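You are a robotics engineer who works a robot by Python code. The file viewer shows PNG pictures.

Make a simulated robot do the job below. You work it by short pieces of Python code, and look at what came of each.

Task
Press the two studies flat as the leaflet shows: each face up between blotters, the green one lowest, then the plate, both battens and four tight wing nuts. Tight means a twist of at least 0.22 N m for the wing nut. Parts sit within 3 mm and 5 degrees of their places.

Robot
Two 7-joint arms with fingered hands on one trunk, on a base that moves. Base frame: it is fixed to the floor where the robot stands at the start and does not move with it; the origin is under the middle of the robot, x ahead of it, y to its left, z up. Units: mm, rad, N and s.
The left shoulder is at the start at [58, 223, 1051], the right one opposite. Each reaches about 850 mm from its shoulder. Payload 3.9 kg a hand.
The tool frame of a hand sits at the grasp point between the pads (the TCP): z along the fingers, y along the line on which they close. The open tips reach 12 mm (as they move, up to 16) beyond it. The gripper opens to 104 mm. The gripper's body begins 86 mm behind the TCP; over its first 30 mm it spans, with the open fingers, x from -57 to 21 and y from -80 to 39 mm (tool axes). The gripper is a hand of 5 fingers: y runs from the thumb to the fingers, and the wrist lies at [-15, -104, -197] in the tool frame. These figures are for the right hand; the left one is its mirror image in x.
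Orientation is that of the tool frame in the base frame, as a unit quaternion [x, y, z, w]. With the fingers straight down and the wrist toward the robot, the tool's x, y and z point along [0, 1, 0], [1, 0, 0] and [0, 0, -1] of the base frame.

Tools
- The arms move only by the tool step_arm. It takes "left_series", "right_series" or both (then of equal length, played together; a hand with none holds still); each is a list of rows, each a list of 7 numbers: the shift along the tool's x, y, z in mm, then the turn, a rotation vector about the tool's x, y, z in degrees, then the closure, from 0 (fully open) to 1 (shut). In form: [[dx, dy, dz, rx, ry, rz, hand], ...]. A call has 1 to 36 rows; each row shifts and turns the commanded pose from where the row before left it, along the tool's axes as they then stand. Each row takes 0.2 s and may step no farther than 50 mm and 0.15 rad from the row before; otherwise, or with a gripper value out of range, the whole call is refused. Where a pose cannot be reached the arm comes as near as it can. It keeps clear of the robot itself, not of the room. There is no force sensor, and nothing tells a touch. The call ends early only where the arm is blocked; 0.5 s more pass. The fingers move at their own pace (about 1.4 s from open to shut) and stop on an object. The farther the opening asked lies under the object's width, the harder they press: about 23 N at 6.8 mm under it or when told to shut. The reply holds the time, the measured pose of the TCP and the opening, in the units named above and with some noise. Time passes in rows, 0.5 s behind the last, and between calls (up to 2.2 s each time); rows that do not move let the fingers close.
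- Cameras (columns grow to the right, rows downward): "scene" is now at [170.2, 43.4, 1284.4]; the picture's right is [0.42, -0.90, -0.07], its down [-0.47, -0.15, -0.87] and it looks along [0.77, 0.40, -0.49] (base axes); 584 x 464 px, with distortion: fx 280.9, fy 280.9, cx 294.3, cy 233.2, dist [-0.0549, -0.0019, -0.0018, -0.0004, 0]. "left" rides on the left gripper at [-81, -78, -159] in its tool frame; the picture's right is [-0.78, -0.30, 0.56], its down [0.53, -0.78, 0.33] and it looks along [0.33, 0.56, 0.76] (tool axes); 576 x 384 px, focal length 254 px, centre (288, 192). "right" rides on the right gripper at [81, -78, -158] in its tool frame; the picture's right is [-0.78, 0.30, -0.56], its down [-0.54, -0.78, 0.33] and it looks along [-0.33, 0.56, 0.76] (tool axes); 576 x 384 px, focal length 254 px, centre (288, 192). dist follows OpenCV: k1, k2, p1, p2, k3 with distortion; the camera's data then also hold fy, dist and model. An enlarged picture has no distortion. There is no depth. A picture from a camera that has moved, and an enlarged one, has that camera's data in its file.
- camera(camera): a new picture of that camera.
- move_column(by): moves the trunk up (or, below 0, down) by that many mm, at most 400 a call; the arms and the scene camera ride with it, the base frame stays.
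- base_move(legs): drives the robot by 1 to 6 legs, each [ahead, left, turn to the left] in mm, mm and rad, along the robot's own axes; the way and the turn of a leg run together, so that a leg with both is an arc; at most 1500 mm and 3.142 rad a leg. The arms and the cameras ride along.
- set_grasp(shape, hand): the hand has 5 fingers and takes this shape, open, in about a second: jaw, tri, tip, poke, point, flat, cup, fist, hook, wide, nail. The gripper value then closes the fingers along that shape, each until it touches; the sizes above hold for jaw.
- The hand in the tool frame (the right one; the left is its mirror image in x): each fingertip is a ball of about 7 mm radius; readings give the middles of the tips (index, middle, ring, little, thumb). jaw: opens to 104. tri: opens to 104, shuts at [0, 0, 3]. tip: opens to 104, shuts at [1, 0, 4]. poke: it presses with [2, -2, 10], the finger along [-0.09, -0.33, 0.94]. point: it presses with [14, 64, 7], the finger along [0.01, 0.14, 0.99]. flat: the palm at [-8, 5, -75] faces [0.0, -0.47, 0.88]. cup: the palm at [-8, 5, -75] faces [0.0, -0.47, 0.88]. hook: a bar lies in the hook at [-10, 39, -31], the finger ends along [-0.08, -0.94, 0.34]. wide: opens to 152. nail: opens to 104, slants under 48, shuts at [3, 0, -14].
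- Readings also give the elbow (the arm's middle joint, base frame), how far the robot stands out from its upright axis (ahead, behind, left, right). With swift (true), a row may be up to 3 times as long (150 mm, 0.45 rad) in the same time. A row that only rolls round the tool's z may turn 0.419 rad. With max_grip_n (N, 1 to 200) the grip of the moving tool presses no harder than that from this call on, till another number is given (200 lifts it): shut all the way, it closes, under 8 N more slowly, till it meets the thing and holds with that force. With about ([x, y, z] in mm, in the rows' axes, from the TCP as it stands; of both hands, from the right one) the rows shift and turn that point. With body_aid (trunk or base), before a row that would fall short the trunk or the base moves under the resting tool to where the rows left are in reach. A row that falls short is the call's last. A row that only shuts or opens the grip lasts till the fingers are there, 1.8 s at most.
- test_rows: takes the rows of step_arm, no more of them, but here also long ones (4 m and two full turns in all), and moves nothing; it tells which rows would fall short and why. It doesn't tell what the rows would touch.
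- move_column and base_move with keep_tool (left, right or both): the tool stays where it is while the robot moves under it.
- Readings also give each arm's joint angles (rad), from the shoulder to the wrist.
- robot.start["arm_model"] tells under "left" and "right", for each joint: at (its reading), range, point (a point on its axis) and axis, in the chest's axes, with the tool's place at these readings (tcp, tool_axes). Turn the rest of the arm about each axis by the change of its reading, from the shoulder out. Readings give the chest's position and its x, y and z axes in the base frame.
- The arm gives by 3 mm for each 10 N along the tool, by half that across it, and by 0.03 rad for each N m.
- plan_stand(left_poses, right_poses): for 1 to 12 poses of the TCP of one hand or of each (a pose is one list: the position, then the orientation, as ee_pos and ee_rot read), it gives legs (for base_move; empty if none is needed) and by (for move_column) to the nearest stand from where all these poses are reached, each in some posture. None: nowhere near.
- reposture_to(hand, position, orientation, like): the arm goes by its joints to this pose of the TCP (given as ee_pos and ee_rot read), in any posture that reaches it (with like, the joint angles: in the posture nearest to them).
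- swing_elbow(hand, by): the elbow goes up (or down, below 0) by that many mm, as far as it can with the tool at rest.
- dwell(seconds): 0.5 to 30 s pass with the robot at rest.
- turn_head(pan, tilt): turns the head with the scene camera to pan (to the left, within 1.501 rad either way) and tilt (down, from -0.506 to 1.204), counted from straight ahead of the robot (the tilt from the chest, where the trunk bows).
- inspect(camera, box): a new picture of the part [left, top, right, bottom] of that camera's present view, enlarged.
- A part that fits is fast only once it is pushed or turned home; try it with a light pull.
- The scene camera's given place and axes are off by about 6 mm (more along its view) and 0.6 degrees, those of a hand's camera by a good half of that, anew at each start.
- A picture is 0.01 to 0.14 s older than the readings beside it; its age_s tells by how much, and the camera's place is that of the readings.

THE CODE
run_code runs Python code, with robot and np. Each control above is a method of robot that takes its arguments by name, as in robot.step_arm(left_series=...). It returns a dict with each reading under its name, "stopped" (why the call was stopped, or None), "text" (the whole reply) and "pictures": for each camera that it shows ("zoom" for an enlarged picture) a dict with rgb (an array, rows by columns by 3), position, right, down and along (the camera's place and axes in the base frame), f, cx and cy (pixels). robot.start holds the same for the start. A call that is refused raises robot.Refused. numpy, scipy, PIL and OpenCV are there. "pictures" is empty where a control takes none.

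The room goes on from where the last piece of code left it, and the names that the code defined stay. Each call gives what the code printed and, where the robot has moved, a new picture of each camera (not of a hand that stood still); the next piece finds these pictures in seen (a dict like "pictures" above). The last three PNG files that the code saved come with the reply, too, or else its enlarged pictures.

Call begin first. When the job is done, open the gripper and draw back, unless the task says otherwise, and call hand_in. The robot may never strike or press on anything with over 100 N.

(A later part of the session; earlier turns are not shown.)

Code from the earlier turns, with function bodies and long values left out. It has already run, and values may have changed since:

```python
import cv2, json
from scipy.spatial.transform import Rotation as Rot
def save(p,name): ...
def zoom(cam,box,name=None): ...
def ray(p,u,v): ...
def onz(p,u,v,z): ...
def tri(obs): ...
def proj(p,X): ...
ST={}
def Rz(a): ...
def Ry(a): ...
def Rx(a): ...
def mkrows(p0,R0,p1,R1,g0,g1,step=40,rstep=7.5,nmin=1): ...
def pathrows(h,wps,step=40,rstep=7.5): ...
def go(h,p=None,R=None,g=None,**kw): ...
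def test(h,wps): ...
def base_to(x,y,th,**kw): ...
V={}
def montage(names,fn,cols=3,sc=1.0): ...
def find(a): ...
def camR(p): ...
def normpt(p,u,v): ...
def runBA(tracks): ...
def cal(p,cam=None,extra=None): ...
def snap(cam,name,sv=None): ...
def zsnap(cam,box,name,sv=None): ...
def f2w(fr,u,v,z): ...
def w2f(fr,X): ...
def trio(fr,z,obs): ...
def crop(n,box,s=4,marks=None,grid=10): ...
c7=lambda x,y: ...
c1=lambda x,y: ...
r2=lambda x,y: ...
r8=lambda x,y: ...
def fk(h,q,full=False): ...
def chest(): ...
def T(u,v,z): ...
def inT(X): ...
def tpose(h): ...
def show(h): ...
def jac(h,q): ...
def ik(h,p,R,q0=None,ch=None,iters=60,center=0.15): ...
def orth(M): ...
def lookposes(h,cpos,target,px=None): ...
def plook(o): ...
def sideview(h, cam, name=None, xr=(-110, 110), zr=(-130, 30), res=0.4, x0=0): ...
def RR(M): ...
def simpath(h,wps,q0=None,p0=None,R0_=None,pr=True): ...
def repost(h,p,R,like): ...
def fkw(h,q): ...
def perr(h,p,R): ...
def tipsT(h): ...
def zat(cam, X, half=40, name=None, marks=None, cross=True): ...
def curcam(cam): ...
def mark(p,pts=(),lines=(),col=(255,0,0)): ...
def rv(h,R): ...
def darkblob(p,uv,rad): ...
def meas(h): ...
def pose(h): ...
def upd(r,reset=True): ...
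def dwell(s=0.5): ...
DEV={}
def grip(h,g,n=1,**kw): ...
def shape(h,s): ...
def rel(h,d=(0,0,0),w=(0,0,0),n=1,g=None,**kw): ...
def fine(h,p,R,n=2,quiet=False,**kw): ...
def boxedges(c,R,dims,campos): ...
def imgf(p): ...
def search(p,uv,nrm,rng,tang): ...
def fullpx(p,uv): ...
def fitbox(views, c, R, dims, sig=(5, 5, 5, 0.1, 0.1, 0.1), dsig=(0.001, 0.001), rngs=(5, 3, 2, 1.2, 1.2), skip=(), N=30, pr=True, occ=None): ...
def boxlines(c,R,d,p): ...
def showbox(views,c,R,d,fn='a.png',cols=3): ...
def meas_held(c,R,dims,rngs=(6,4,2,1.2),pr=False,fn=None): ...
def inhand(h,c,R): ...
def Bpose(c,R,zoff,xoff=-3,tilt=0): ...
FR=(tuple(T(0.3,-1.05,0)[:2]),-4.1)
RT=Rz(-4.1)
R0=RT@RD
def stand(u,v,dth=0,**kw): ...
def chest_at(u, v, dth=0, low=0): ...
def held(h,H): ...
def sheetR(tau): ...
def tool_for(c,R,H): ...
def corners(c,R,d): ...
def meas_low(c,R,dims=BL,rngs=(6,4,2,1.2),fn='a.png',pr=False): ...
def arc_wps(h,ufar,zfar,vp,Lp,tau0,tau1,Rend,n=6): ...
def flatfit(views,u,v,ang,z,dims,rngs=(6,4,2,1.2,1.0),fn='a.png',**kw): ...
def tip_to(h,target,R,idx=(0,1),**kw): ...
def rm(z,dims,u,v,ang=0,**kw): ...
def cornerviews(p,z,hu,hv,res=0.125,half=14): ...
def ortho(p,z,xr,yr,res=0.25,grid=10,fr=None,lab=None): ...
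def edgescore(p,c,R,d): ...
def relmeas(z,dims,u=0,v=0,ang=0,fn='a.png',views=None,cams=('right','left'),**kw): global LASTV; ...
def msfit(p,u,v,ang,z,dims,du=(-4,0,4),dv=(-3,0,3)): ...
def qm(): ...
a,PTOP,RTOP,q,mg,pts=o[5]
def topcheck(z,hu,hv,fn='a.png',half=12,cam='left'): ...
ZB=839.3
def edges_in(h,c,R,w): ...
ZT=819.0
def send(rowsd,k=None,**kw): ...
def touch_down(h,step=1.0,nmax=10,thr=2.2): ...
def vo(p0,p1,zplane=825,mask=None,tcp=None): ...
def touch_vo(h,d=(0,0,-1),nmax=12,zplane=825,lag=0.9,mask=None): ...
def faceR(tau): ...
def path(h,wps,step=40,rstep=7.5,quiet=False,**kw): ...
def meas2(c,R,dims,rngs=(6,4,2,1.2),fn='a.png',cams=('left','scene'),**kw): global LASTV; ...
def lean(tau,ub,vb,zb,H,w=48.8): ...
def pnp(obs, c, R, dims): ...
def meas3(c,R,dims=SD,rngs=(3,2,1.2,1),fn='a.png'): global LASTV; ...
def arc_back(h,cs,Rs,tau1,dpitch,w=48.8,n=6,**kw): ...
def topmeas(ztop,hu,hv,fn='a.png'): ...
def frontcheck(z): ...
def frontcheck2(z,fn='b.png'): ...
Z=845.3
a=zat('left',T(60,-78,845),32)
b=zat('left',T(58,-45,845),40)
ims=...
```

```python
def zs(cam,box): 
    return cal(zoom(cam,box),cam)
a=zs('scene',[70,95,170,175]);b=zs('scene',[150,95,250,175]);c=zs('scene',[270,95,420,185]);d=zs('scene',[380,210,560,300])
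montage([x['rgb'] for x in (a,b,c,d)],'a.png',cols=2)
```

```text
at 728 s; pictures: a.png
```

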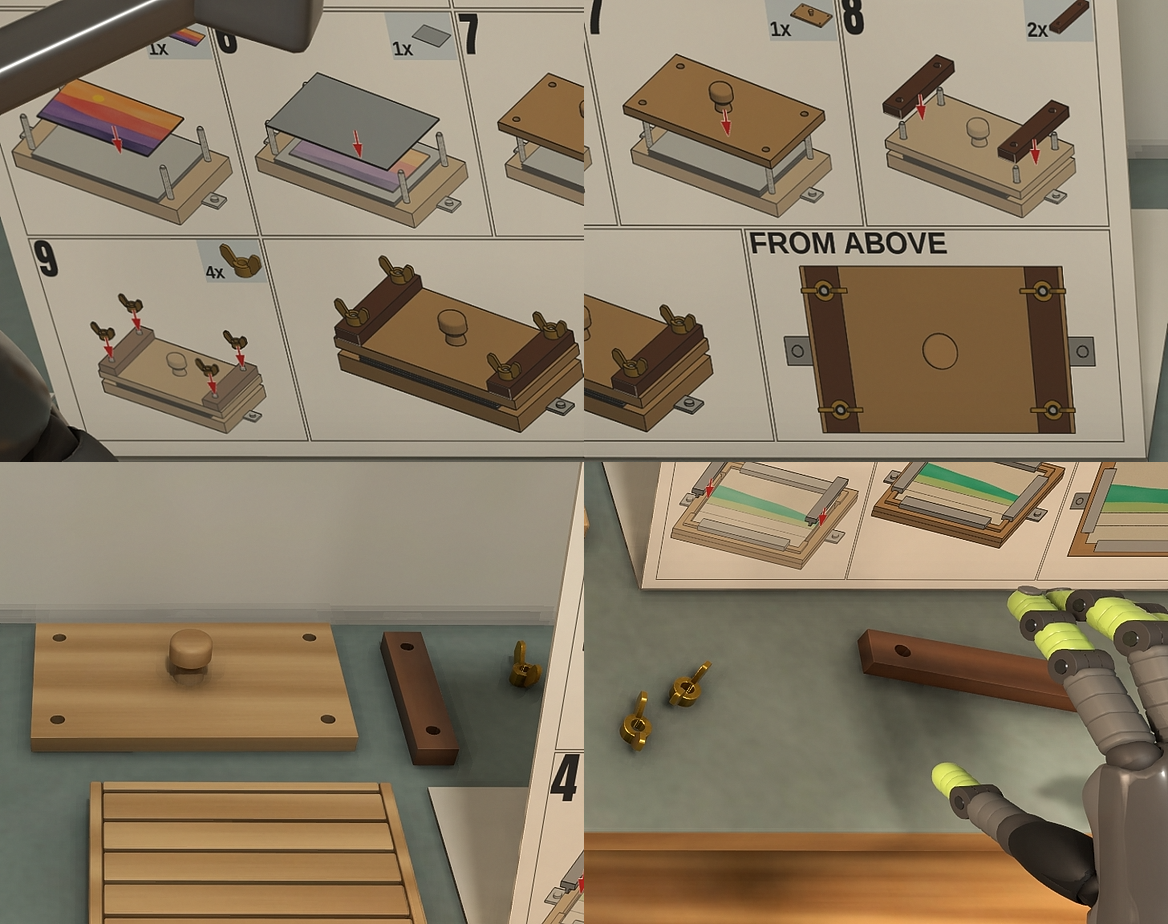

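```python
zat('scene',T(380,-260,835),140,'pl_s1');zat('scene',T(385,-460,830),90,'b2_s1')
am=robot.start['arm_model']
for h in('left','right'):
    print(h,am[h] if not isinstance(am[h],dict) else {k:v for k,v in am[h].items()})
print({k:v for k,v in ST.items()})
```

```text
left {'at': [1.50465, 0.95086, -0.56671, 1.8497, 1.16344, -1.89229, 0.58469], 'range': [[-1.15192, 2.96706], [-0.40143, 2.56563], [-2.56563, 2.56563], [0.03491, 2.51327], [-2.86234, 2.86234], [-2.00713, 2.00713], [-3.00197, 3.00197]], 'point': [[37.5, 152.7, 0.5], [37.5, 222.3, 0.5], [94.5, 302.2, -3.1], [237.2, 482.7, 4.8], [281.2, 445.8, 85.3], [345.3, 338.0, 248.2], [385.4, 338.0, 210.5]], 'axis': [[0.0001, -1.0, -0.0007], [0.0639, -0.0007, 0.998], [-0.5797, -0.814, 0.0365], [0.651, -0.4897, -0.58], [-0.3114, 0.5246, -0.7924], [-0.3777, -0.8335, -0.4033], [-0.7289, -0.001, 0.6846]], 'slides': [False, False, False, False, False, False, False], 'tcp': [481.7, 323.2, 71.6], 'tool_axes': [[-0.0002, 1.0, 0.0012], [0.9854, -0.0001, 0.1701], [0.1701, 0.0013, -0.9854]]}
right {'at': [1.80921, 0.59481, -1.05313, 1.67918, -2.02668, 1.77029, -2.22791], 'range': [[-1.15192, 2.96706], [-0.40143, 2.56563], [-2.56563, 2.56563], [0.03491, 2.51327], [-2.86234, 2.86234], [-2.00713, 2.00713], [-3.00197, 3.00197]], 'point': [[37.6, -154.3, 0.2], [37.6, -223.8, 0.2], [116.6, -278.9, 19.5], [308.2, -393.1, 76.6], [350.7, -327.6, 137.2], [405.3, -168.1, 254.9], [445.4, -168.0, 217.2]], 'axis': [[0.0001, -1.0, -0.0007], [0.2383, 0.0008, -0.9712], [0.8045, -0.5604, 0.197], [-0.4764, -0.4105, 0.7775], [0.2657, 0.7757, 0.5724], [-0.5428, 0.6111, -0.5762], [0.7283, 0.0008, -0.6853]], 'slides': [False, False, False, False, False, False, False], 'tcp': [541.6, -152.9, 78.2], 'tool_axes': [[-0.0003, 1.0, 0.0008], [0.9856, 0.0002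, 0.1692], [0.1692, 0.0008, -0.9856]]}
{'stopped': None, 'time_s': 727.5, 'left_ee_pos': [1056.9, 683.3, 961.7], 'left_ee_rot': [0.388, 0.895, -0.175, -0.133], 'left_opening': 6.2, 'left_shape': 'tri', 'left_fingertips': [[-8.8, 11.0, 4.2], [9.2, 10.1, 3.9], [25.2, -6.0, -55.6], [35.7, -8.7, -61.8], [0.0, -11.0, 2.6]], 'left_joint angles': [2.051, 1.122, -1.607, 2.164, 1.672, -1.871, 1.808], 'left_elbow': [911.7, 930.8, 1135.2], 'right_ee_pos': [1002.3, 74.2, 923.0], 'right_ee_rot': [0.606, 0.563, 0.385, 0.41], 'right_opening': 92.0, 'right_shape': 'wide', 'right_fingertips': [[5.7, 54.5, 4.5], [-10.9, 53.0, 3.9], [-27.1, 53.8, 0.1], [-42.8, 54.3, -16.7], [0.0, -54.1, 2.7]], 'right_joint angles': [-0.871, 0.623, 0.415, 2.494, -1.754, -0.407, 2.409], 'right_elbow': [484.7, 30.6, 924.0], 'trunk travel left (down, up)': [-198.0, 193.0], 'robot x, y, heading': [674.7, 436.4, -0.074], 'stands out': [431.0, 415.0, 576.0, 496.0], 'chest position': [682.4, 436.4, 1085.8], 'chest axes': [[0.9893, -0.0711, -0.1274], [0.0716, 0.9974, -0.0001], [0.127, -0.009, 0.9919]], 'head pan, tilt': [0.0, 0.799], "right joints allow a turn about the tool's z of": [0.0, -0.698], "left joints allow a turn about the tool's z of": [4.189, -1.745], 'right hand out of reach, approached as far as the arm can': 'row 4 (row 4: joint 4 at its end (1 is at the shoulder); short by 12.0 mm and 0.087 rad)', 'the right hand was carried 12.0 mm aside': ''}
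at 728 s; pictures: 1278_zoom.png, 1280_zoom.png
```

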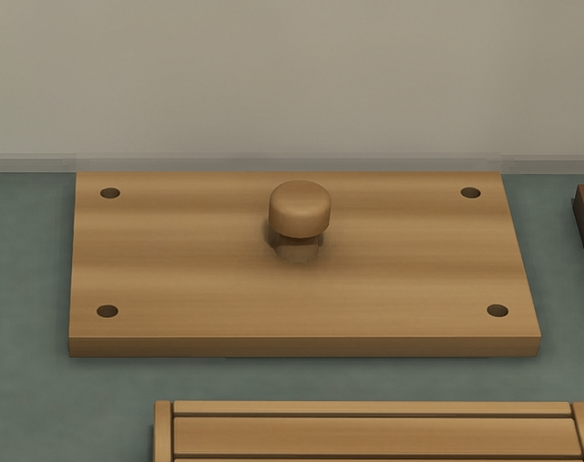

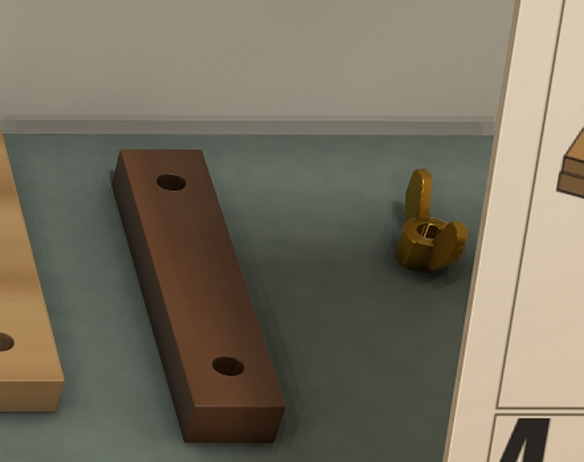

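```python
p=V['pl_s1']
for z in (829,831,833):
    H=[inT(onz(p,u,v,z)) for u,v in[(110,193),(470.5,192.5),(107.5,311),(497.5,310.5)]]
    C=[inT(onz(p,u,v,z)) for u,v in[(76,172),(500,172),(69,337),(541,337)]]
    print(z,np.round(H,1)[:,:2].tolist(),np.round(C,1)[:,:2].tolist(), np.mean(H,0).round(1))
print('bottom',[inT(onz(p,u,v,ZT)).round(1) for u,v in[(69,356),(538,356)]])
q=V['b2_s1']
for z in(831,833):
    print(z,[inT(onz(q,u,v,z)).round(1)[:2] for u,v in[(171,182),(228,366),(120,150),(202,150),(194,407),(285,407)]])
print('bot',[inT(onz(q,u,v,ZT)).round(1)[:2] for u,v in[(185,442),(274,442)]])
print('nut',inT(onz(q,430,231,ZT+11.5)).round(1),'wall',inT(onz(q,300,134,ZT)).round(1))
ims=[ortho(V[n],831,(280,480),(-540,-120),0.5,10,FR) for n in('far1','far2')]
montage(ims,'a.png',cols=2)
```

```text
829 [[428.8, -168.3], [430.3, -355.0], [328.7, -169.1], [330.0, -355.8]] [[448.3, -150.1], [449.6, -372.9], [308.5, -151.4], [309.6, -373.6]] [ 379.4 -262.1  829. ]
831 [[425.6, -168.5], [427.1, -354.3], [325.9, -169.2], [327.1, -355.0]] [[445.0, -150.3], [446.2, -372.1], [305.8, -151.6], [306.8, -372.8]] [ 376.4 -261.8  831. ]
833 [[422.3, -168.6], [423.8, -353.6], [323.1, -169.3], [324.3, -354.3]] [[441.6, -150.5], [442.9, -371.3], [303.1, -151.8], [304.1, -372.0]] [ 373.4 -261.4  833. ]
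bottom [array([ 307.5, -151. ,  819. ]), array([ 308.5, -374. ,  819. ])]
831 [array([ 415.5, -424.9]), array([ 315.1, -424.8]), array([ 434.6, -410.9]), array([ 434.8, -438.9]), array([ 294.8, -410.6]), array([ 294.9, -438.3])]
833 [array([ 412.3, -423.8]), array([ 312.4, -423.8]), array([ 431.4, -409.9]), array([ 431.5, -437.7]), array([ 292.1, -409.6]), array([ 292.2, -437.2])]
bot [array([ 293.5, -410.5]), array([ 293.6, -438. ])]
nut [ 388.4 -505.5  830.5] wall [ 464.8 -481.9  819. ]
at 728 s; pictures: a.png
```

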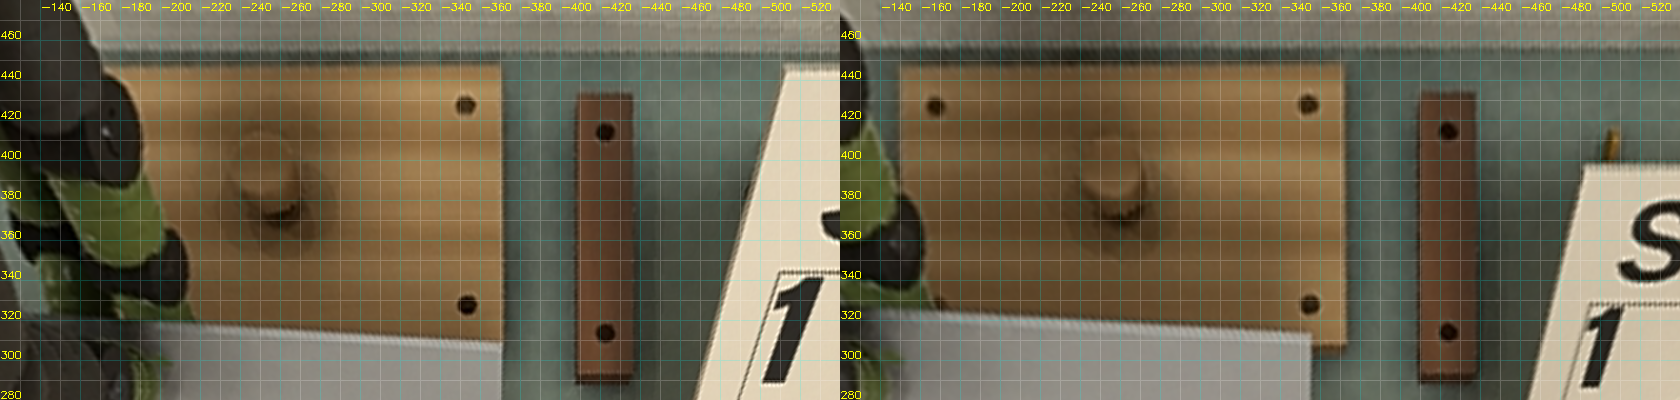

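```python
def circ(c,r,n=40,R=None):
    a=np.linspace(0,2*np.pi,n+1);E=np.stack([np.cos(a),np.sin(a),0*a],1)*r
    return c+(E if R is None else E@R.T)
k=zat('scene',T(377,-261.5,845),35,'k1')
im=mark(k,lines=[circ(T(376.5,-261.7,z),r) for z,r in[(830.5,10),(846.5,14),(860.5,14)]])
im2=mark(V['far1'],lines=[circ(T(377.3,-261.5,z),r) for z,r in[(830.5,10),(846.5,14),(860.5,14)]])
u,v=proj(V['far1'],T(377,-261,845));im2=cv2.resize(im2[int(v)-35:int(v)+35,int(u)-45:int(u)+45],None,fx=6,fy=6,interpolation=cv2.INTER_CUBIC)
montage([im,im2],'a.png',cols=2)
def P7(p,R): return [float(a) for a in p]+Rot.from_matrix(R).as_quat().tolist()
def pstand(h,poses):
    r=robot.plan_stand(**{h+'_poses':[P7(p,R) for p,R in poses]});X,Y,Hh=ST['robot x, y, heading']
    print(r['text'])
    return r
for R in (R0,RR(Ry(-15))):
    r=pstand('left',[(T(377,-261.5,855),R)])
```

```text
legs: [[0.0, 0.0, -1.047]]
by: 0.0
legs: [[0.0, 0.0, -0.524]]
by: -100.0
at 728 s; pictures: scene, a.png
```

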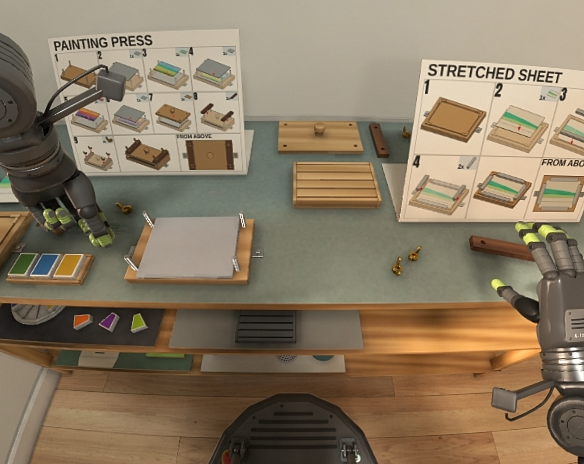

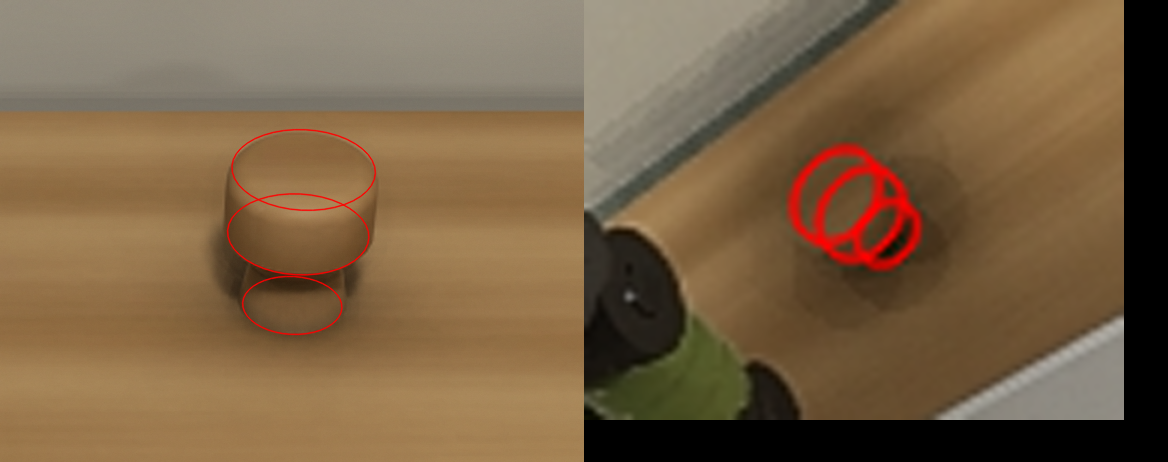

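```python
upd(robot.turn_head(pan=0.0,tilt=1.2),False);a=snap('scene','bs1')
l=snap('left','bl1')
upd(robot.turn_head(pan=0.9,tilt=1.2),False);b=snap('scene','bs2')
upd(robot.turn_head(pan=0.0,tilt=0.8),False)
montage([a['rgb'],b['rgb'],l['rgb']],'a.png',cols=3)
```

```text
at 732 s; pictures: scene, a.png
```

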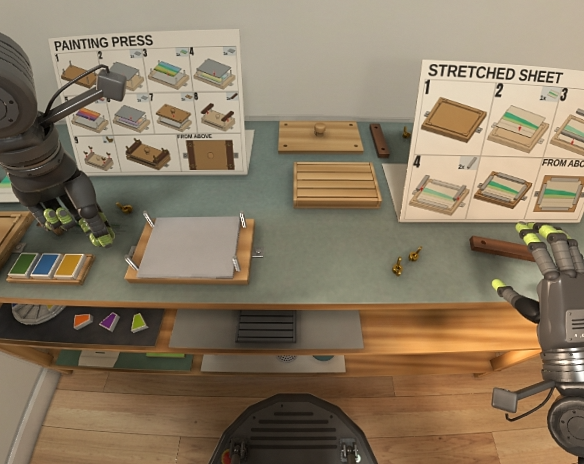

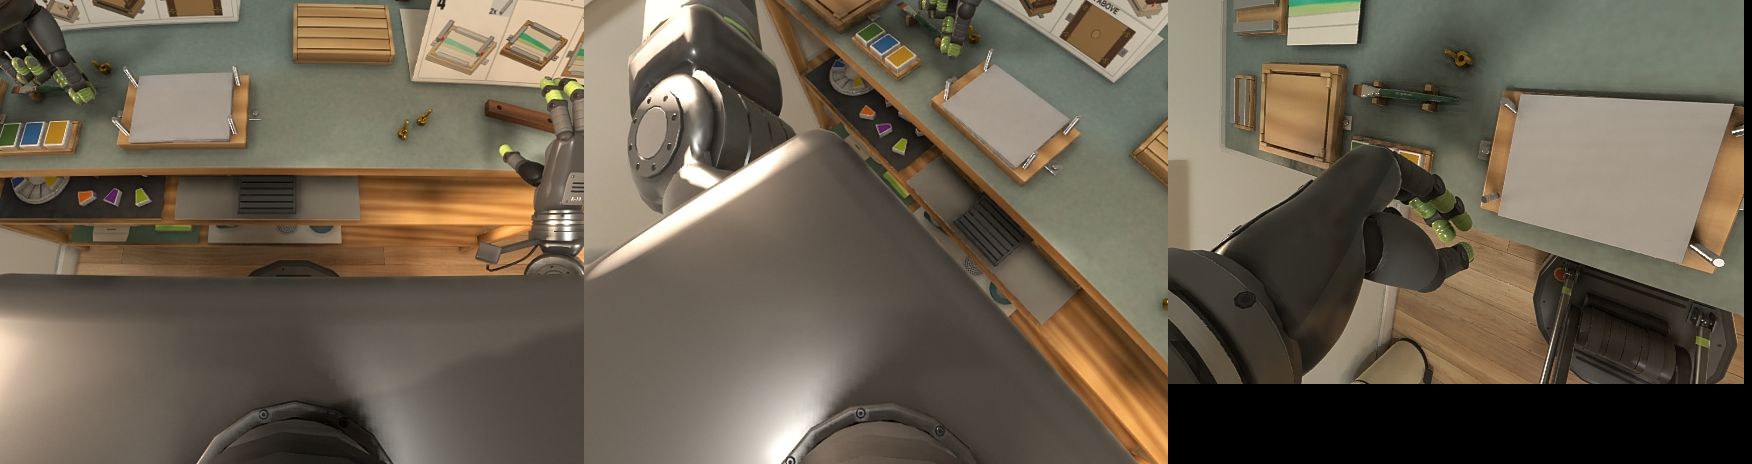

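```python
s=snap('scene','s0');l=V['bl1']
X,e=tri([(s,227,456),(l,393,274)]);print(inT(X),e)
z=X[2]-20
montage([ortho(s,z,(-800,-50),(-600,200),1.5,50,FR),ortho(l,z,(-800,-50),(-600,200),1.5,50,FR)],'a.png',cols=2)
```

```text
[-346.624   -1.27   267.597] [0.4, 0.4]
at 732 s; pictures: a.png
```

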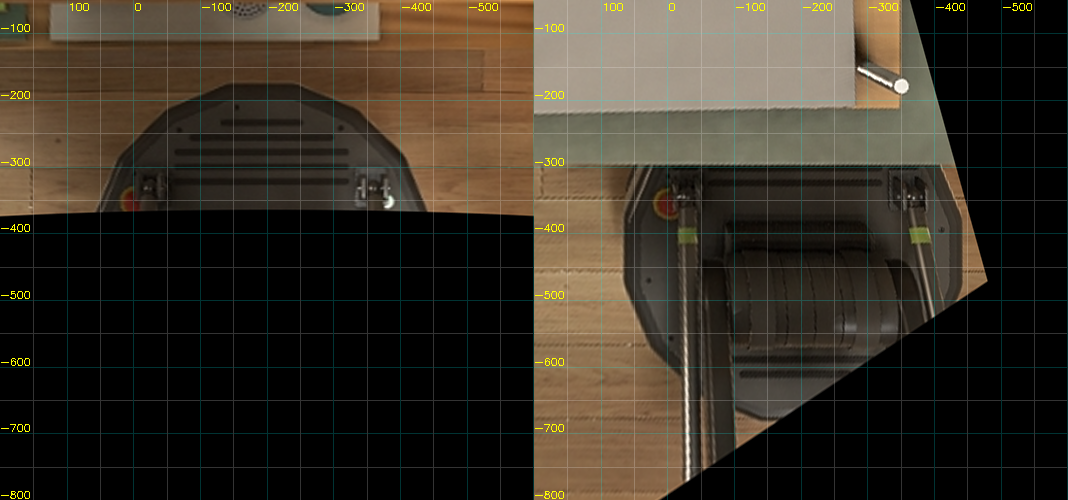

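```python
def chest_at(u,v,dth=0,low=0):
    pit=np.interp(low,[0,85,193,215,390],[0.003,0.03,0.127,0.17,0.4]);fw=np.interp(low,[0,85,193,215,390],[-28,-21,8,20,80])
    Rh=Rz(FR[1]+dth);return T(u,v,1277-low)+Rh@np.array([fw,0,0]),Rh@Ry(np.degrees(pit))
qL=np.array([1.4,0.24,-1.34,1.17,0.8,-1.26,0.96])
for dth in(0,-20,-35,-50):
  for low in(100,193,250):
    for tilt,yaw in((0,0),(-10,0),(-20,0)):
        best=None
        for v in range(-550,-200,50):
            q,err,mg,pts=ik('left',T(377,-261.5,856),RR(Rz(yaw)@Ry(tilt)),qL,chest_at(-410,v,dth,low))
            sc=err*0.1-min(q[3],0.9)-min(mg,0.3)
            if best is None or sc<best[0]: best=(sc,v,err,mg,q,pts)
        _,v,err,mg,q,pts=best
        if err<2: print(dth,low,tilt,'v',v,'mg %.2f'%mg,q.round(2),'sh',inT(pts[1]).round(),'el',inT(pts[3]).round(),'wr',inT(pts[5]).round())
```

```text
0 100 -20 v -450 mg 0.38 [ 1.27  0.16 -1.22  0.41  0.68 -0.44  0.57] sh [-389. -228. 1176.] el [ -80. -195. 1072.] wr [ 211. -246. 1006.]
0 193 -10 v -450 mg 0.65 [ 1.49  0.27 -1.17  0.69  0.84 -0.87  0.48] sh [-365. -228. 1080.] el [ -49. -157. 1023.] wr [ 240. -246. 1032.]
0 193 -20 v -500 mg 0.87 [ 1.4   0.47 -1.17  0.92  0.69 -0.72  0.62] sh [-365. -278. 1080.] el [ -75. -147. 1000.] wr [ 211. -246. 1006.]
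0 250 0 v -450 mg 0.55 [ 1.73  0.23 -1.18  0.58  1.02 -1.12  0.35] sh [-341. -228. 1019.] el [ -18. -171. 1011.] wr [ 273. -246. 1053.]
0 250 -10 v -500 mg 0.87 [ 1.64  0.46 -1.17  0.92  0.91 -1.    0.47] sh [-341. -278. 1019.] el [ -42. -147.  983.] wr [ 240. -246. 1032.]
0 250 -20 v -550 mg 1.03 [ 1.54  0.63 -1.12  1.1   0.81 -0.83  0.54] sh [-341. -328. 1019.] el [ -72. -149.  961.] wr [ 211. -246. 1006.]
-20 100 0 v -450 mg 0.73 [ 1.24  0.68 -1.16  0.76  0.96 -0.89  0.5 ] sh [-315. -248. 1176.] el [ -14. -153. 1087.] wr [ 273. -246. 1053.]
-20 100 -10 v -450 mg 0.96 [ 1.16  0.79 -1.18  0.99  0.74 -0.77  0.77] sh [-315. -248. 1176.] el [ -31. -117. 1076.] wr [ 240. -246. 1032.]
-20 100 -20 v -500 mg 1.08 [ 1.06  0.93 -1.19  1.12  0.51 -0.59  1.  ] sh [-315. -298. 1176.] el [ -57. -123. 1072.] wr [ 211. -246. 1006.]
-20 193 0 v -550 mg 0.94 [ 1.41  0.98 -1.13  0.98  1.12 -1.04  0.35] sh [-291. -357. 1080.] el [ -21. -176. 1033.] wr [ 273. -246. 1053.]
-20 193 -10 v -500 mg 1.08 [ 1.33  1.02 -1.14  1.24  0.89 -0.93  0.67] sh [-291. -307. 1080.] el [ -32. -114. 1021.] wr [ 240. -246. 1032.]
-20 193 -20 v -550 mg 1.18 [ 1.23  1.17 -1.14  1.33  0.75 -0.69  0.8 ] sh [-291. -357. 1080.] el [ -66. -125. 1023.] wr [ 211. -246. 1006.]
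-20 250 0 v -550 mg 0.83 [ 1.58  1.07 -1.1   1.12  1.12 -1.18  0.37] sh [-269. -365. 1019.] el [ -12. -162.  993.] wr [ 273. -246. 1053.]
-20 250 -10 v -550 mg 1.01 [ 1.5   1.18 -1.11  1.32  1.03 -1.    0.54] sh [-269. -365. 1019.] el [ -38. -134.  988.] wr [ 240. -246. 1032.]
-20 250 -20 v -550 mg 1.05 [ 1.38  1.26 -1.09  1.47  0.84 -0.82  0.74] sh [-269. -365. 1019.] el [ -60. -114.  983.] wr [ 211. -246. 1006.]
-35 100 0 v -400 mg 1.08 [ 1.11  1.09 -1.17  1.14  0.93 -0.93  0.81] sh [-266. -230. 1176.] el [  20.  -86. 1101.] wr [ 273. -246. 1053.]
-35 100 -10 v -500 mg 1.23 [ 0.96  1.33 -1.21  1.26  0.84 -0.63  0.95] sh [-266. -330. 1176.] el [ -19. -119. 1123.] wr [ 240. -246. 1032.]
-35 100 -20 v -250 mg 1.01 [ 1.06  0.83 -1.19  1.26  0.26 -1.    1.37] sh [-266.  -80. 1176.] el [  33.   -8. 1059.] wr [ 211. -246. 1006.]
-35 193 0 v -500 mg 1.00 [ 1.24  1.4  -1.11  1.29  1.15 -1.01  0.59] sh [-245. -344. 1080.] el [  -4. -123. 1056.] wr [ 273. -246. 1053.]
-35 193 -10 v -500 mg 1.06 [ 1.16  1.49 -1.14  1.46  0.97 -0.82  0.82] sh [-245. -344. 1080.] el [ -24. -102. 1065.] wr [ 240. -246. 1032.]
-35 193 -20 v -400 mg 0.89 [ 1.16  1.35 -1.16  1.62  0.53 -0.93  1.24] sh [-245. -244. 1080.] el [   1.  -31. 1041.] wr [ 211. -246. 1006.]
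-35 250 0 v -250 mg 0.62 [ 1.65  0.96 -1.25  1.34  0.92 -1.38  0.97] sh [-226. -107. 1019.] el [ 87. -13. 999.] wr [ 273. -246. 1053.]
-35 250 -10 v -550 mg 0.91 [ 1.28  1.66 -1.08  1.48  1.18 -0.84  0.61] sh [-226. -407. 1019.] el [ -42. -136. 1033.] wr [ 240. -246. 1032.]
-35 250 -20 v -450 mg 0.79 [ 1.28  1.56 -1.11  1.72  0.72 -0.89  1.09] sh [-226. -307. 1019.] el [ -20.  -52. 1018.] wr [ 211. -246. 1006.]
-50 100 0 v -400 mg 1.03 [ 0.9   1.54 -1.23  1.36  1.05 -0.76  1.02] sh [-227. -273. 1176.] el [  41.  -83. 1162.] wr [ 273. -246. 1053.]
-50 100 -10 v -250 mg 1.00 [ 0.98  1.25 -1.19  1.42  0.58 -1.01  1.38] sh [-227. -123. 1176.] el [  73.   -6. 1110.] wr [ 240. -246. 1032.]
-50 100 -20 v -250 mg 0.98 [ 0.9   1.26 -1.19  1.51  0.3  -1.02  1.61] sh [-227. -123. 1176.] el [  68.    2. 1104.] wr [ 211. -247. 1006.]
-50 193 0 v -400 mg 0.87 [ 1.11  1.7  -1.15  1.51  1.16 -0.95  0.89] sh [-211. -292. 1080.] el [  31.  -70. 1100.] wr [ 273. -246. 1053.]
-50 193 -10 v -300 mg 0.86 [ 1.15  1.53 -1.15  1.65  0.77 -1.07  1.25] sh [-211. -192. 1080.] el [  60.   -6. 1070.] wr [ 240. -246. 1032.]
-50 193 -20 v -250 mg 0.79 [ 1.14  1.43 -1.18  1.72  0.47 -1.15  1.47] sh [-211. -142. 1080.] el [  74.   20. 1052.] wr [ 211. -246. 1006.]
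-50 250 0 v -400 mg 0.78 [ 1.23  1.79 -1.05  1.57  1.24 -1.07  0.81] sh [-196. -310. 1019.] el [  26.  -70. 1057.] wr [ 273. -246. 1053.]
-50 250 -10 v -350 mg 0.77 [ 1.25  1.76 -1.09  1.75  0.94 -1.04  1.11] sh [-196. -260. 1019.] el [  33.  -26. 1050.] wr [ 240. -246. 1032.]
-50 250 -20 v -300 mg 0.65 [ 1.26  1.67 -1.13  1.86  0.62 -1.1   1.37] sh [-196. -210. 1019.] el [  50.    8. 1035.] wr [ 211. -246. 1006.]
at 732 s; pictures: none, as the robot has not moved
```

```python
c,C=chest()
q0=np.array(ST['right_joint angles'])
Rt=RR(Rz(-10)@Ry(-35))
for tgt in[(-430+230,-191-400,980),(-430+260,-191-400,950),(-430+200,-191-430,930)]:
  for qi in([0.6,0.6,-0.5,2.0,1.0,-1.2,0.6],[0.6,0.6,-0.5,2.0,-2.0,1.2,-2.5],q0):
    q,err,mg,pts=ik('right',T(*tgt),Rt,np.array(qi,float),iters=150)
    print(tgt,'err %.1f mg %.2f'%(err,mg),q.round(2),'el',inT(pts[3]).round(),'wr',inT(pts[5]).round())
```

```text
(-200, -591, 980) err 177.0 mg 0.01 [-0.47  0.22  1.65  2.5   1.51 -1.31 -0.04] el [-562. -505.  820.] wr [-425. -646. 1050.]
(-200, -591, 980) err 236.9 mg 0.01 [-0.66  0.19  1.63  2.5  -1.61  1.1  -2.99] el [-610. -497.  857.] wr [-432. -645. 1052.]
(-200, -591, 980) err 143.1 mg 0.01 [-0.34  0.23  1.65  2.5  -1.64  1.44  2.99] el [-528. -509.  801.] wr [-421. -647. 1049.]
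(-170, -591, 950) err 181.4 mg 0.01 [-0.44  0.17  1.38  2.5   1.26 -1.24 -0.09] el [-552. -489.  809.] wr [-382. -640. 1008.]
(-170, -591, 950) err 217.1 mg 0.01 [-1.06  0.26  1.35  2.5  -1.95  0.63 -2.99] el [-672. -519.  961.] wr [-403. -644. 1023.]
(-170, -591, 950) err 181.5 mg 0.01 [-0.44  0.17  1.38  2.5   1.26 -1.23 -0.09] el [-553. -489.  809.] wr [-382. -640. 1008.]
(-230, -621, 930) err 86.2 mg 0.01 [-0.47  0.02  1.62  2.5   1.59 -1.28 -0.4 ] el [-568. -443.  810.] wr [-444. -633. 1011.]
(-230, -621, 930) err 219.2 mg 0.01 [-0.42  0.06  1.64  2.5  -1.56  1.32 -2.99] el [-555. -454.  803.] wr [-441. -636. 1017.]
(-230, -621, 930) err 87.5 mg 0.01 [-0.51  0.02  1.6   2.5  -1.55  1.23  2.74] el [-579. -442.  818.] wr [-445. -633. 1011.]
at 732 s; pictures: none, as the robot has not moved
```

```python
go('left',T(-40,0,1020),RR(Ry(10)))
upd(robot.move_column(by=60));show('left');show('right')
upd(robot.base_move(legs=[[0.,0.,float(np.radians(-24))]]))
stand(-412,-440,-24);show('left');show('right')
upd(robot.turn_head(pan=0.45,tilt=0.62),False)
print(ST['trunk travel left (down, up)'])
```

```text
left T [ -39.5   -0.3 1021.3] x [-0.     1.     0.003] y [ 0.985  0.001 -0.174] z [-0.174  0.003 -0.985] open 6.2 q [ 2.09  0.98 -1.45  2.23  1.57 -1.64  1.24] elb [-202.  293. 1161.]
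left T [ -39.8    1.8 1080.5] x [-0.001  1.    -0.005] y [ 0.984  0.    -0.179] z [-0.179 -0.005 -0.984] open 6.2 q [ 1.63  0.89 -1.01  2.17  1.43 -1.88  1.18] elb [-182.  275. 1154.]
right T [ -76.2 -529.8  981.2] x [-0.004  1.     0.009] y [ 0.363 -0.007  0.932] z [ 0.932  0.007 -0.363] open 92.0 q [-0.82  0.61  0.38  2.46 -1.68 -0.35  2.32] elb [-595. -608.  963.]
base [676.3, 186.8, -0.479] chest [665.6, 193.3, 1146.1]
T stand [-410.5 -440.6    0. ]
left T [  23.1 -420.1 1081.1] x [ 0.396  0.918 -0.001] y [ 0.903 -0.39  -0.178] z [-0.164  0.069 -0.984] open 6.2 q [ 1.64  0.89 -1.02  2.17  1.43 -1.88  1.18] elb [   1. -111. 1156.]
right T [-222.8 -890.   980.3] x [0.399 0.917 0.009] y [ 0.332 -0.153  0.931] z [ 0.855 -0.368 -0.365] open 92.0 q [-0.82  0.61  0.38  2.46 -1.68 -0.35  2.32] elb [-728. -755.  962.]
[-262.0, 130.0]
at 740 s; pictures: scene, right, left
```

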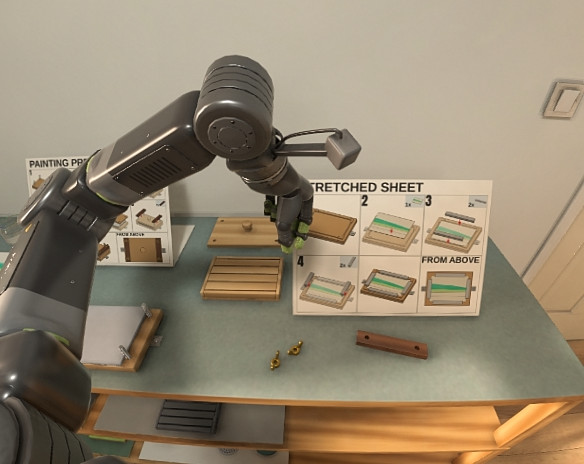

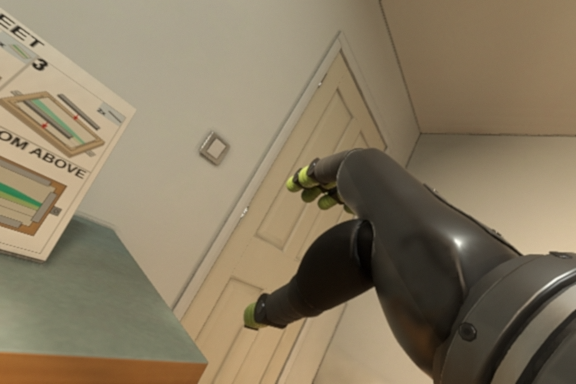

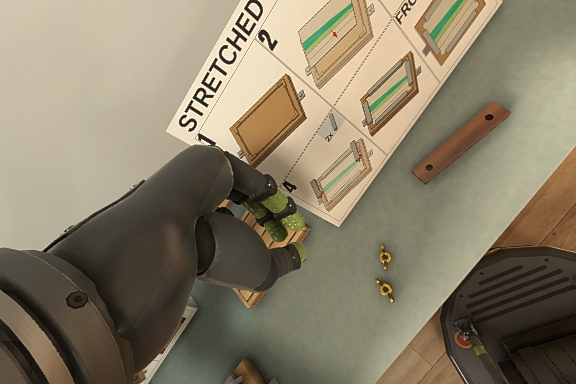

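```python
zat('left',T(-28,-403,825),60,'n12_l');zat('left',T(0,-615,825),100,'b1_l');zat('scene',T(-28,-403,825),60,'n12_s');zat('scene',T(0,-615,825),100,'b1_s')
wps=[(T(60,-270,1030),R0),(T(250,-262,960),R0),(T(372,-262,915),R0)]
simpath('left',wps+[(T(377,-262,853),R0)])
test('left',wps+[(T(377,-262,853),R0)])
montage(['n12_l','n12_s','b1_l','b1_s'],'a.png',cols=2)
```

```text
[  60. -270. 1030.] err 0.0 mg 0.12 [ 1.79  1.46 -1.39  2.39  1.2  -1.63  1.29] wr [ -44. -255. 1227.] el [-120.   30. 1158.]
[ 250. -262.  960.] err 0.0 mg 0.24 [ 1.51  1.21 -1.39  1.7   1.02 -1.26  0.96] wr [ 146. -247. 1157.] el [ -57.  -23. 1134.]
[ 372. -262.  915.] err 0.0 mg 0.82 [ 1.43  0.89 -1.31  1.03  1.05 -1.05  0.63] wr [ 268. -247. 1112.] el [  -3. -110. 1107.]
[ 377. -262.  853.] err 0.0 mg 0.90 [ 1.32  0.84 -1.29  0.94  1.02 -0.93  0.63] wr [ 273. -247. 1050.] el [  -2. -122. 1080.]
every row is in reach
left fingertips at the last pose, as now bent (base frame): [[1486.0, 299.0, 847.0], [1486.0, 317.0, 848.0], [1470.0, 334.0, 908.0], [1470.0, 345.0, 914.0], [1464.0, 309.0, 849.0]]
at 740 s; pictures: scene, a.png
```

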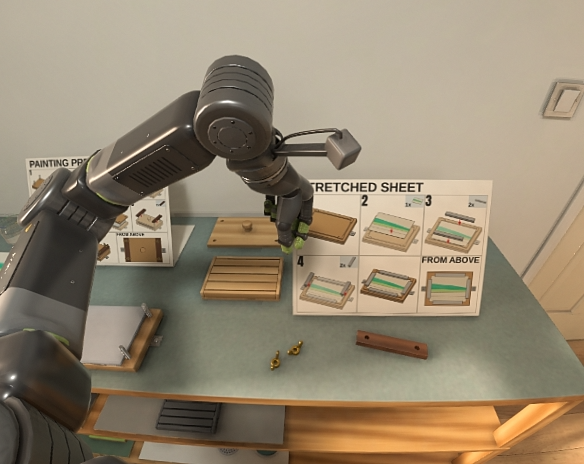

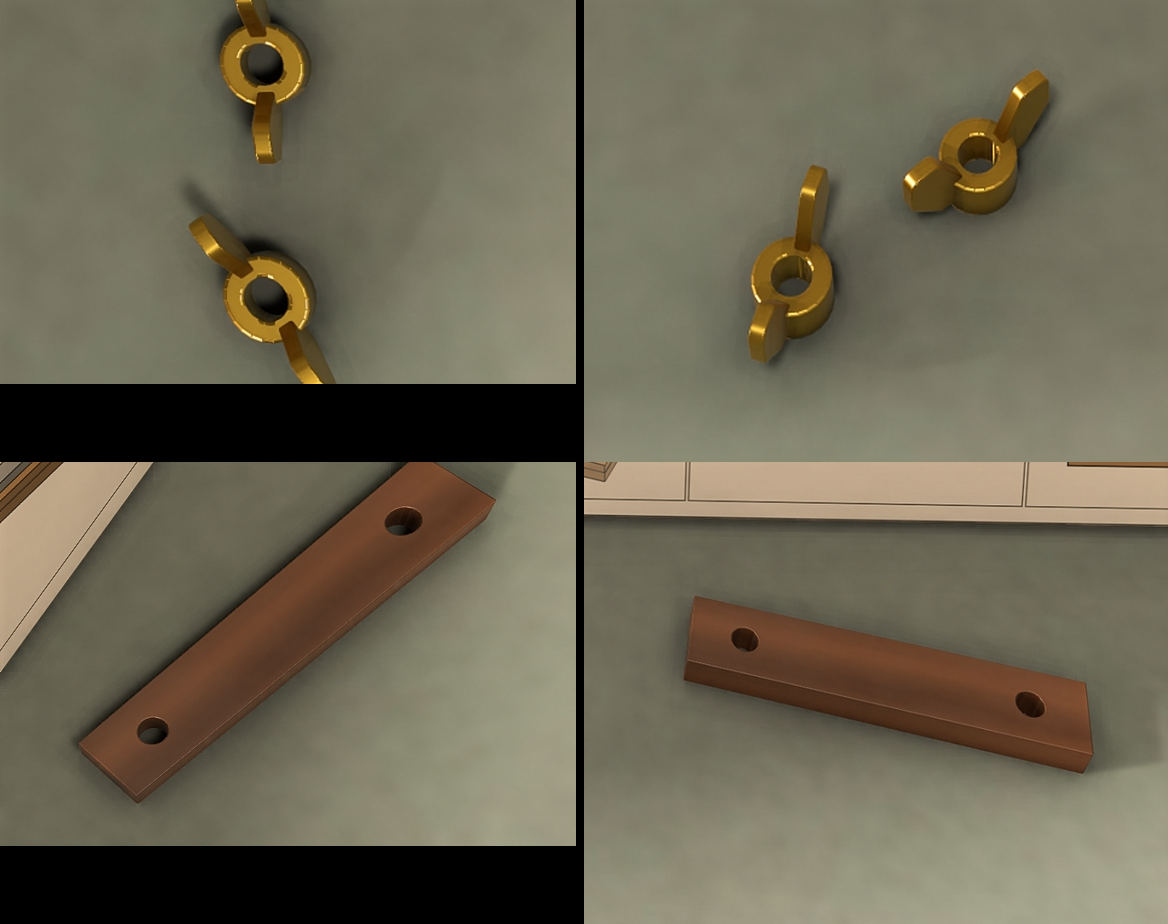

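```python
path('left',[(T(100,-290,1040),R0),(T(250,-262,960),R0,0.5),(T(372,-262,915),R0)],step=30)
def platel(c,yaw=0,R=None,hole=5):
    R=RT@Rz(yaw) if R is None else R
    L=[np.array([c+R@np.array([a*70,b*111,0]) for a,b in[(1,1),(1,-1),(-1,-1),(-1,1),(1,1)]])]
    L+=[circ(c+R@np.array([a*50,b*93,0]),hole,R=R) for a in(1,-1) for b in(1,-1)]
    L+=[circ(c+R@np.array([0,0,30]),13,R=R),circ(c+R@np.array([0,0,17]),15,R=R)]
    return L
cp=T(377.3,-261.5,830.3)
a=zat('left',cp,130,'pl_l2');b=zat('scene',cp,130,'pl_s2')
montage([mark(a,lines=platel(cp)),mark(b,lines=platel(cp))],'a.png',cols=2);print(tipsT('left'))
```

```text
left T [ 371.7 -260.8  914.9] x [0.002 1.    0.   ] y [ 1.    -0.002 -0.   ] z [ 0.  0. -1.] open 50.5 q [ 1.39  0.9  -1.23  1.06  1.01 -1.08  0.62] elb [  -5. -106. 1100.]
[[ 405.1 -270.6  910.9]
 [ 404.4 -251.1  911.3]
 [ 365.8 -235.5  970.5]
 [ 363.1 -225.   976.7]
 [ 337.9 -260.2  911.8]]
at 744 s; pictures: scene, left, a.png
```

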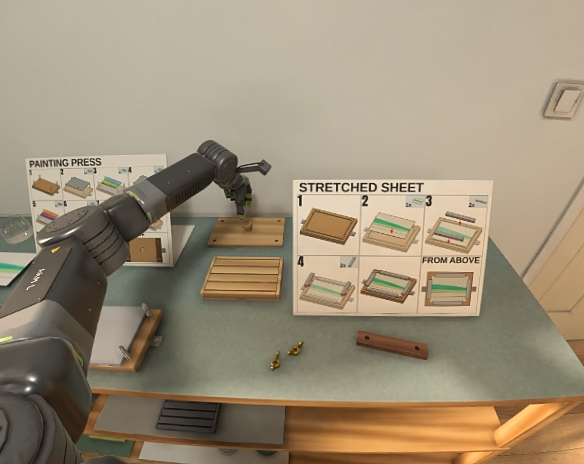

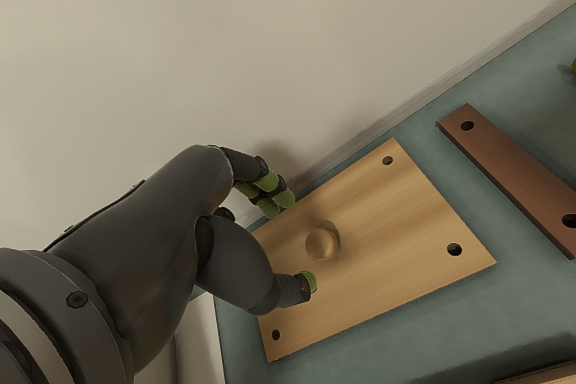

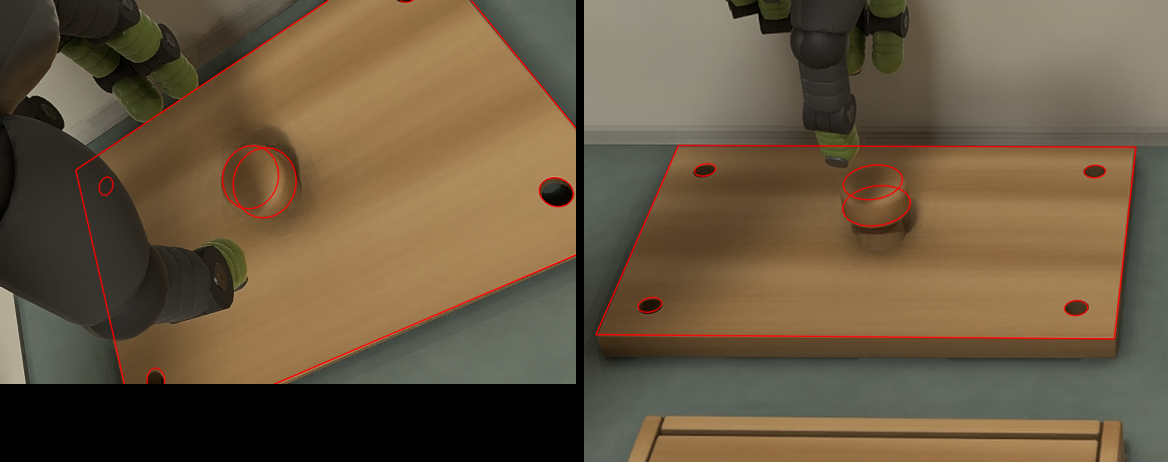

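```python
ims=[]
for a_,b_ in[(1,-1),(-1,-1),(-1,1)]:
    X=cp+RT@np.array([a_*50,b_*93,0]);q=zat('left',X,28);u,v,_=inT(X)
    ims.append(ortho(q,830.3,(round(u)-9,round(u)+9),(round(v)-9,round(v)+9),0.04,1,FR,lab=5))
for a_,b_ in[(1,),(-1,)] and [(1,0),(-1,0)]:
    X=T(363.5+a_*50,-424,832);q=zat('left',X,28);u,v,_=inT(X)
    ims.append(ortho(q,832,(round(u)-9,round(u)+9),(round(v)-9,round(v)+9),0.04,1,FR,lab=5))
montage(ims,'a.png',cols=3)
go('left',T(377.3,-261.5,875),R0,step=10)
go('left',T(377.3,-261.5,855.5),R0,step=5);print(DEV['left'])
a=zat('left',cp+[0,0,20],60);b=zat('scene',cp+[0,0,20],60)
montage([mark(a,lines=platel(cp)),mark(b,lines=platel(cp))],'b.png',cols=2)
```

```text
left T [ 377.5 -261.6  874.4] x [ 0.001  1.    -0.   ] y [ 1.    -0.001  0.   ] z [ 0. -0. -1.] open 50.5 q [ 1.33  0.86 -1.23  0.99  0.99 -0.99  0.62] elb [   4. -117. 1081.]
left T [ 377.3 -261.6  855.2] x [ 0.001  1.    -0.   ] y [ 1.    -0.001  0.   ] z [ 0. -0. -1.] open 50.5 q [ 1.29  0.85 -1.23  0.97  0.98 -0.96  0.62] elb [  -2. -124. 1073.]
(array([-0.142, -0.234, -1.1  ]), array([-1.362, -1.463, -1.959]))
at 747 s; pictures: scene, left, a.png, b.png
```

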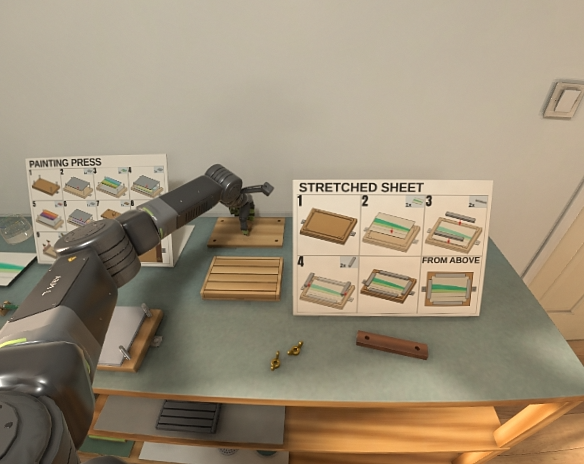

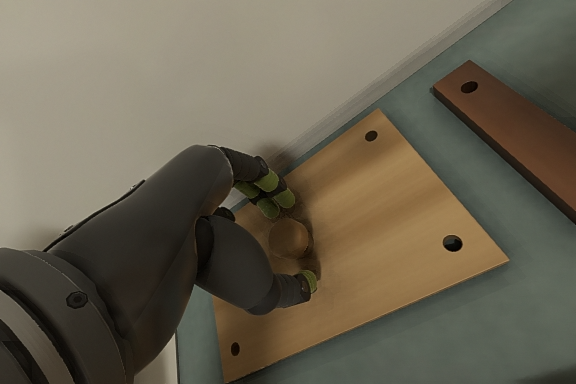

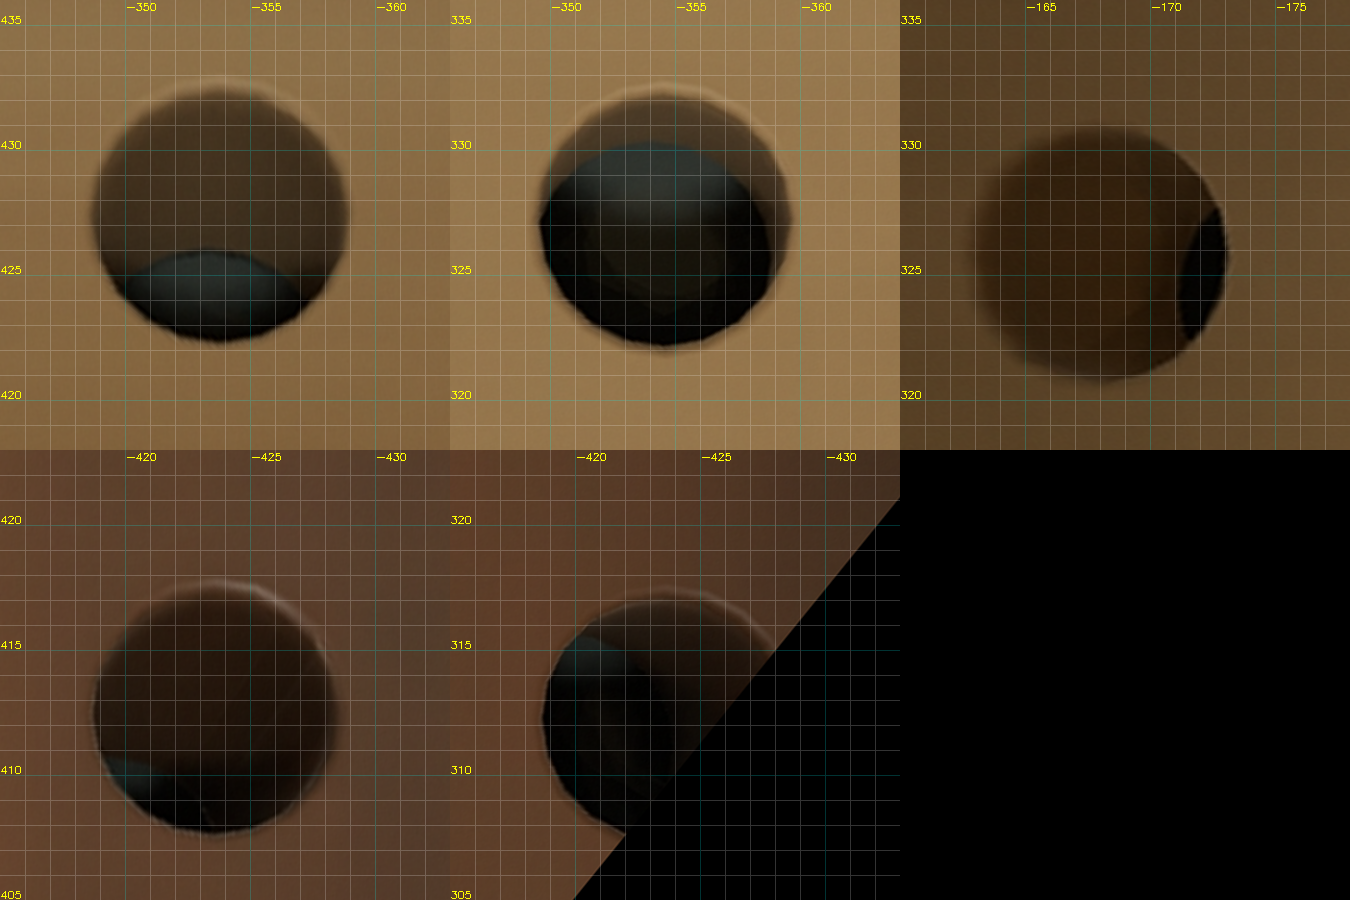

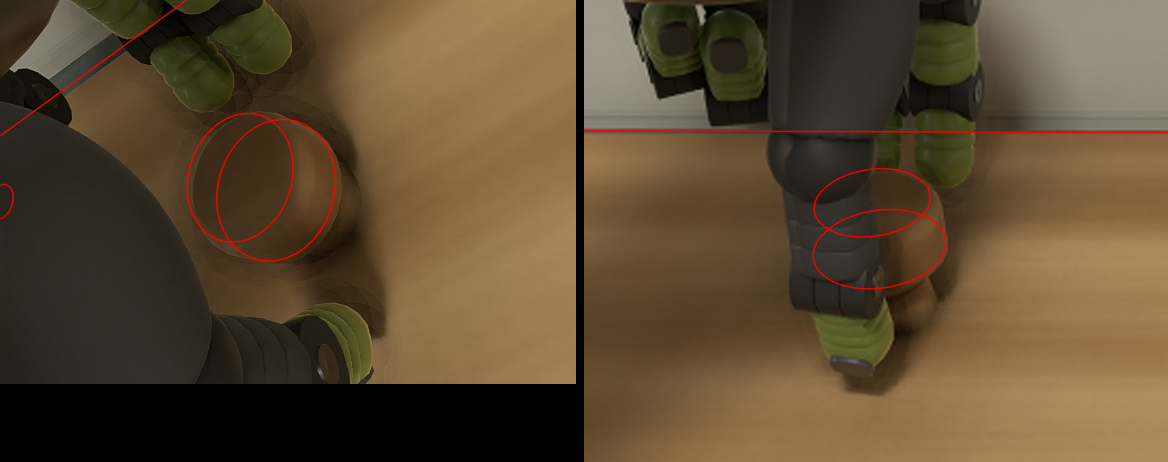

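```python
rel('left',(0,-0.7,0),k=0)
grip('left',1.0,max_grip_n=20);show('left');print(tipsT('left'))
a=zat('left',cp+[0,0,20],60)
rel('left',(0,0,15),n=5,k=0);show('left');print(DEV['left'])
c1=cp+[0,0,15]
b=snap('left','l0');c=zat('scene',c1,130)
montage([mark(a,lines=platel(cp)),mark(b,lines=platel(c1)),mark(c,lines=platel(c1))],'a.png',cols=3)
```

```text
left T [ 377.3 -262.3  855.2] x [ 0.001  1.    -0.   ] y [ 1.    -0.001  0.   ] z [ 0. -0. -1.] open 23.0 q [ 1.3   0.85 -1.23  0.97  0.98 -0.96  0.62] elb [   2. -120. 1076.]
[[ 393.8 -271.   850.6]
 [ 396.3 -254.2  851.4]
 [ 369.7 -237.   913.4]
 [ 368.9 -226.1  919.3]
 [ 358.2 -262.3  851.7]]
left T [ 377.3 -262.3  870.2] x [ 0.001  1.    -0.   ] y [ 1.    -0.001  0.   ] z [ 0. -0. -1.] open 21.0 q [ 1.32  0.86 -1.22  0.99  0.98 -1.    0.62] elb [   0. -117. 1079.]
(array([ 0.578, -0.518,  1.23 ]), array([-0.953, -1.024, -1.371]))
at 751 s; pictures: scene, left, a.png
```

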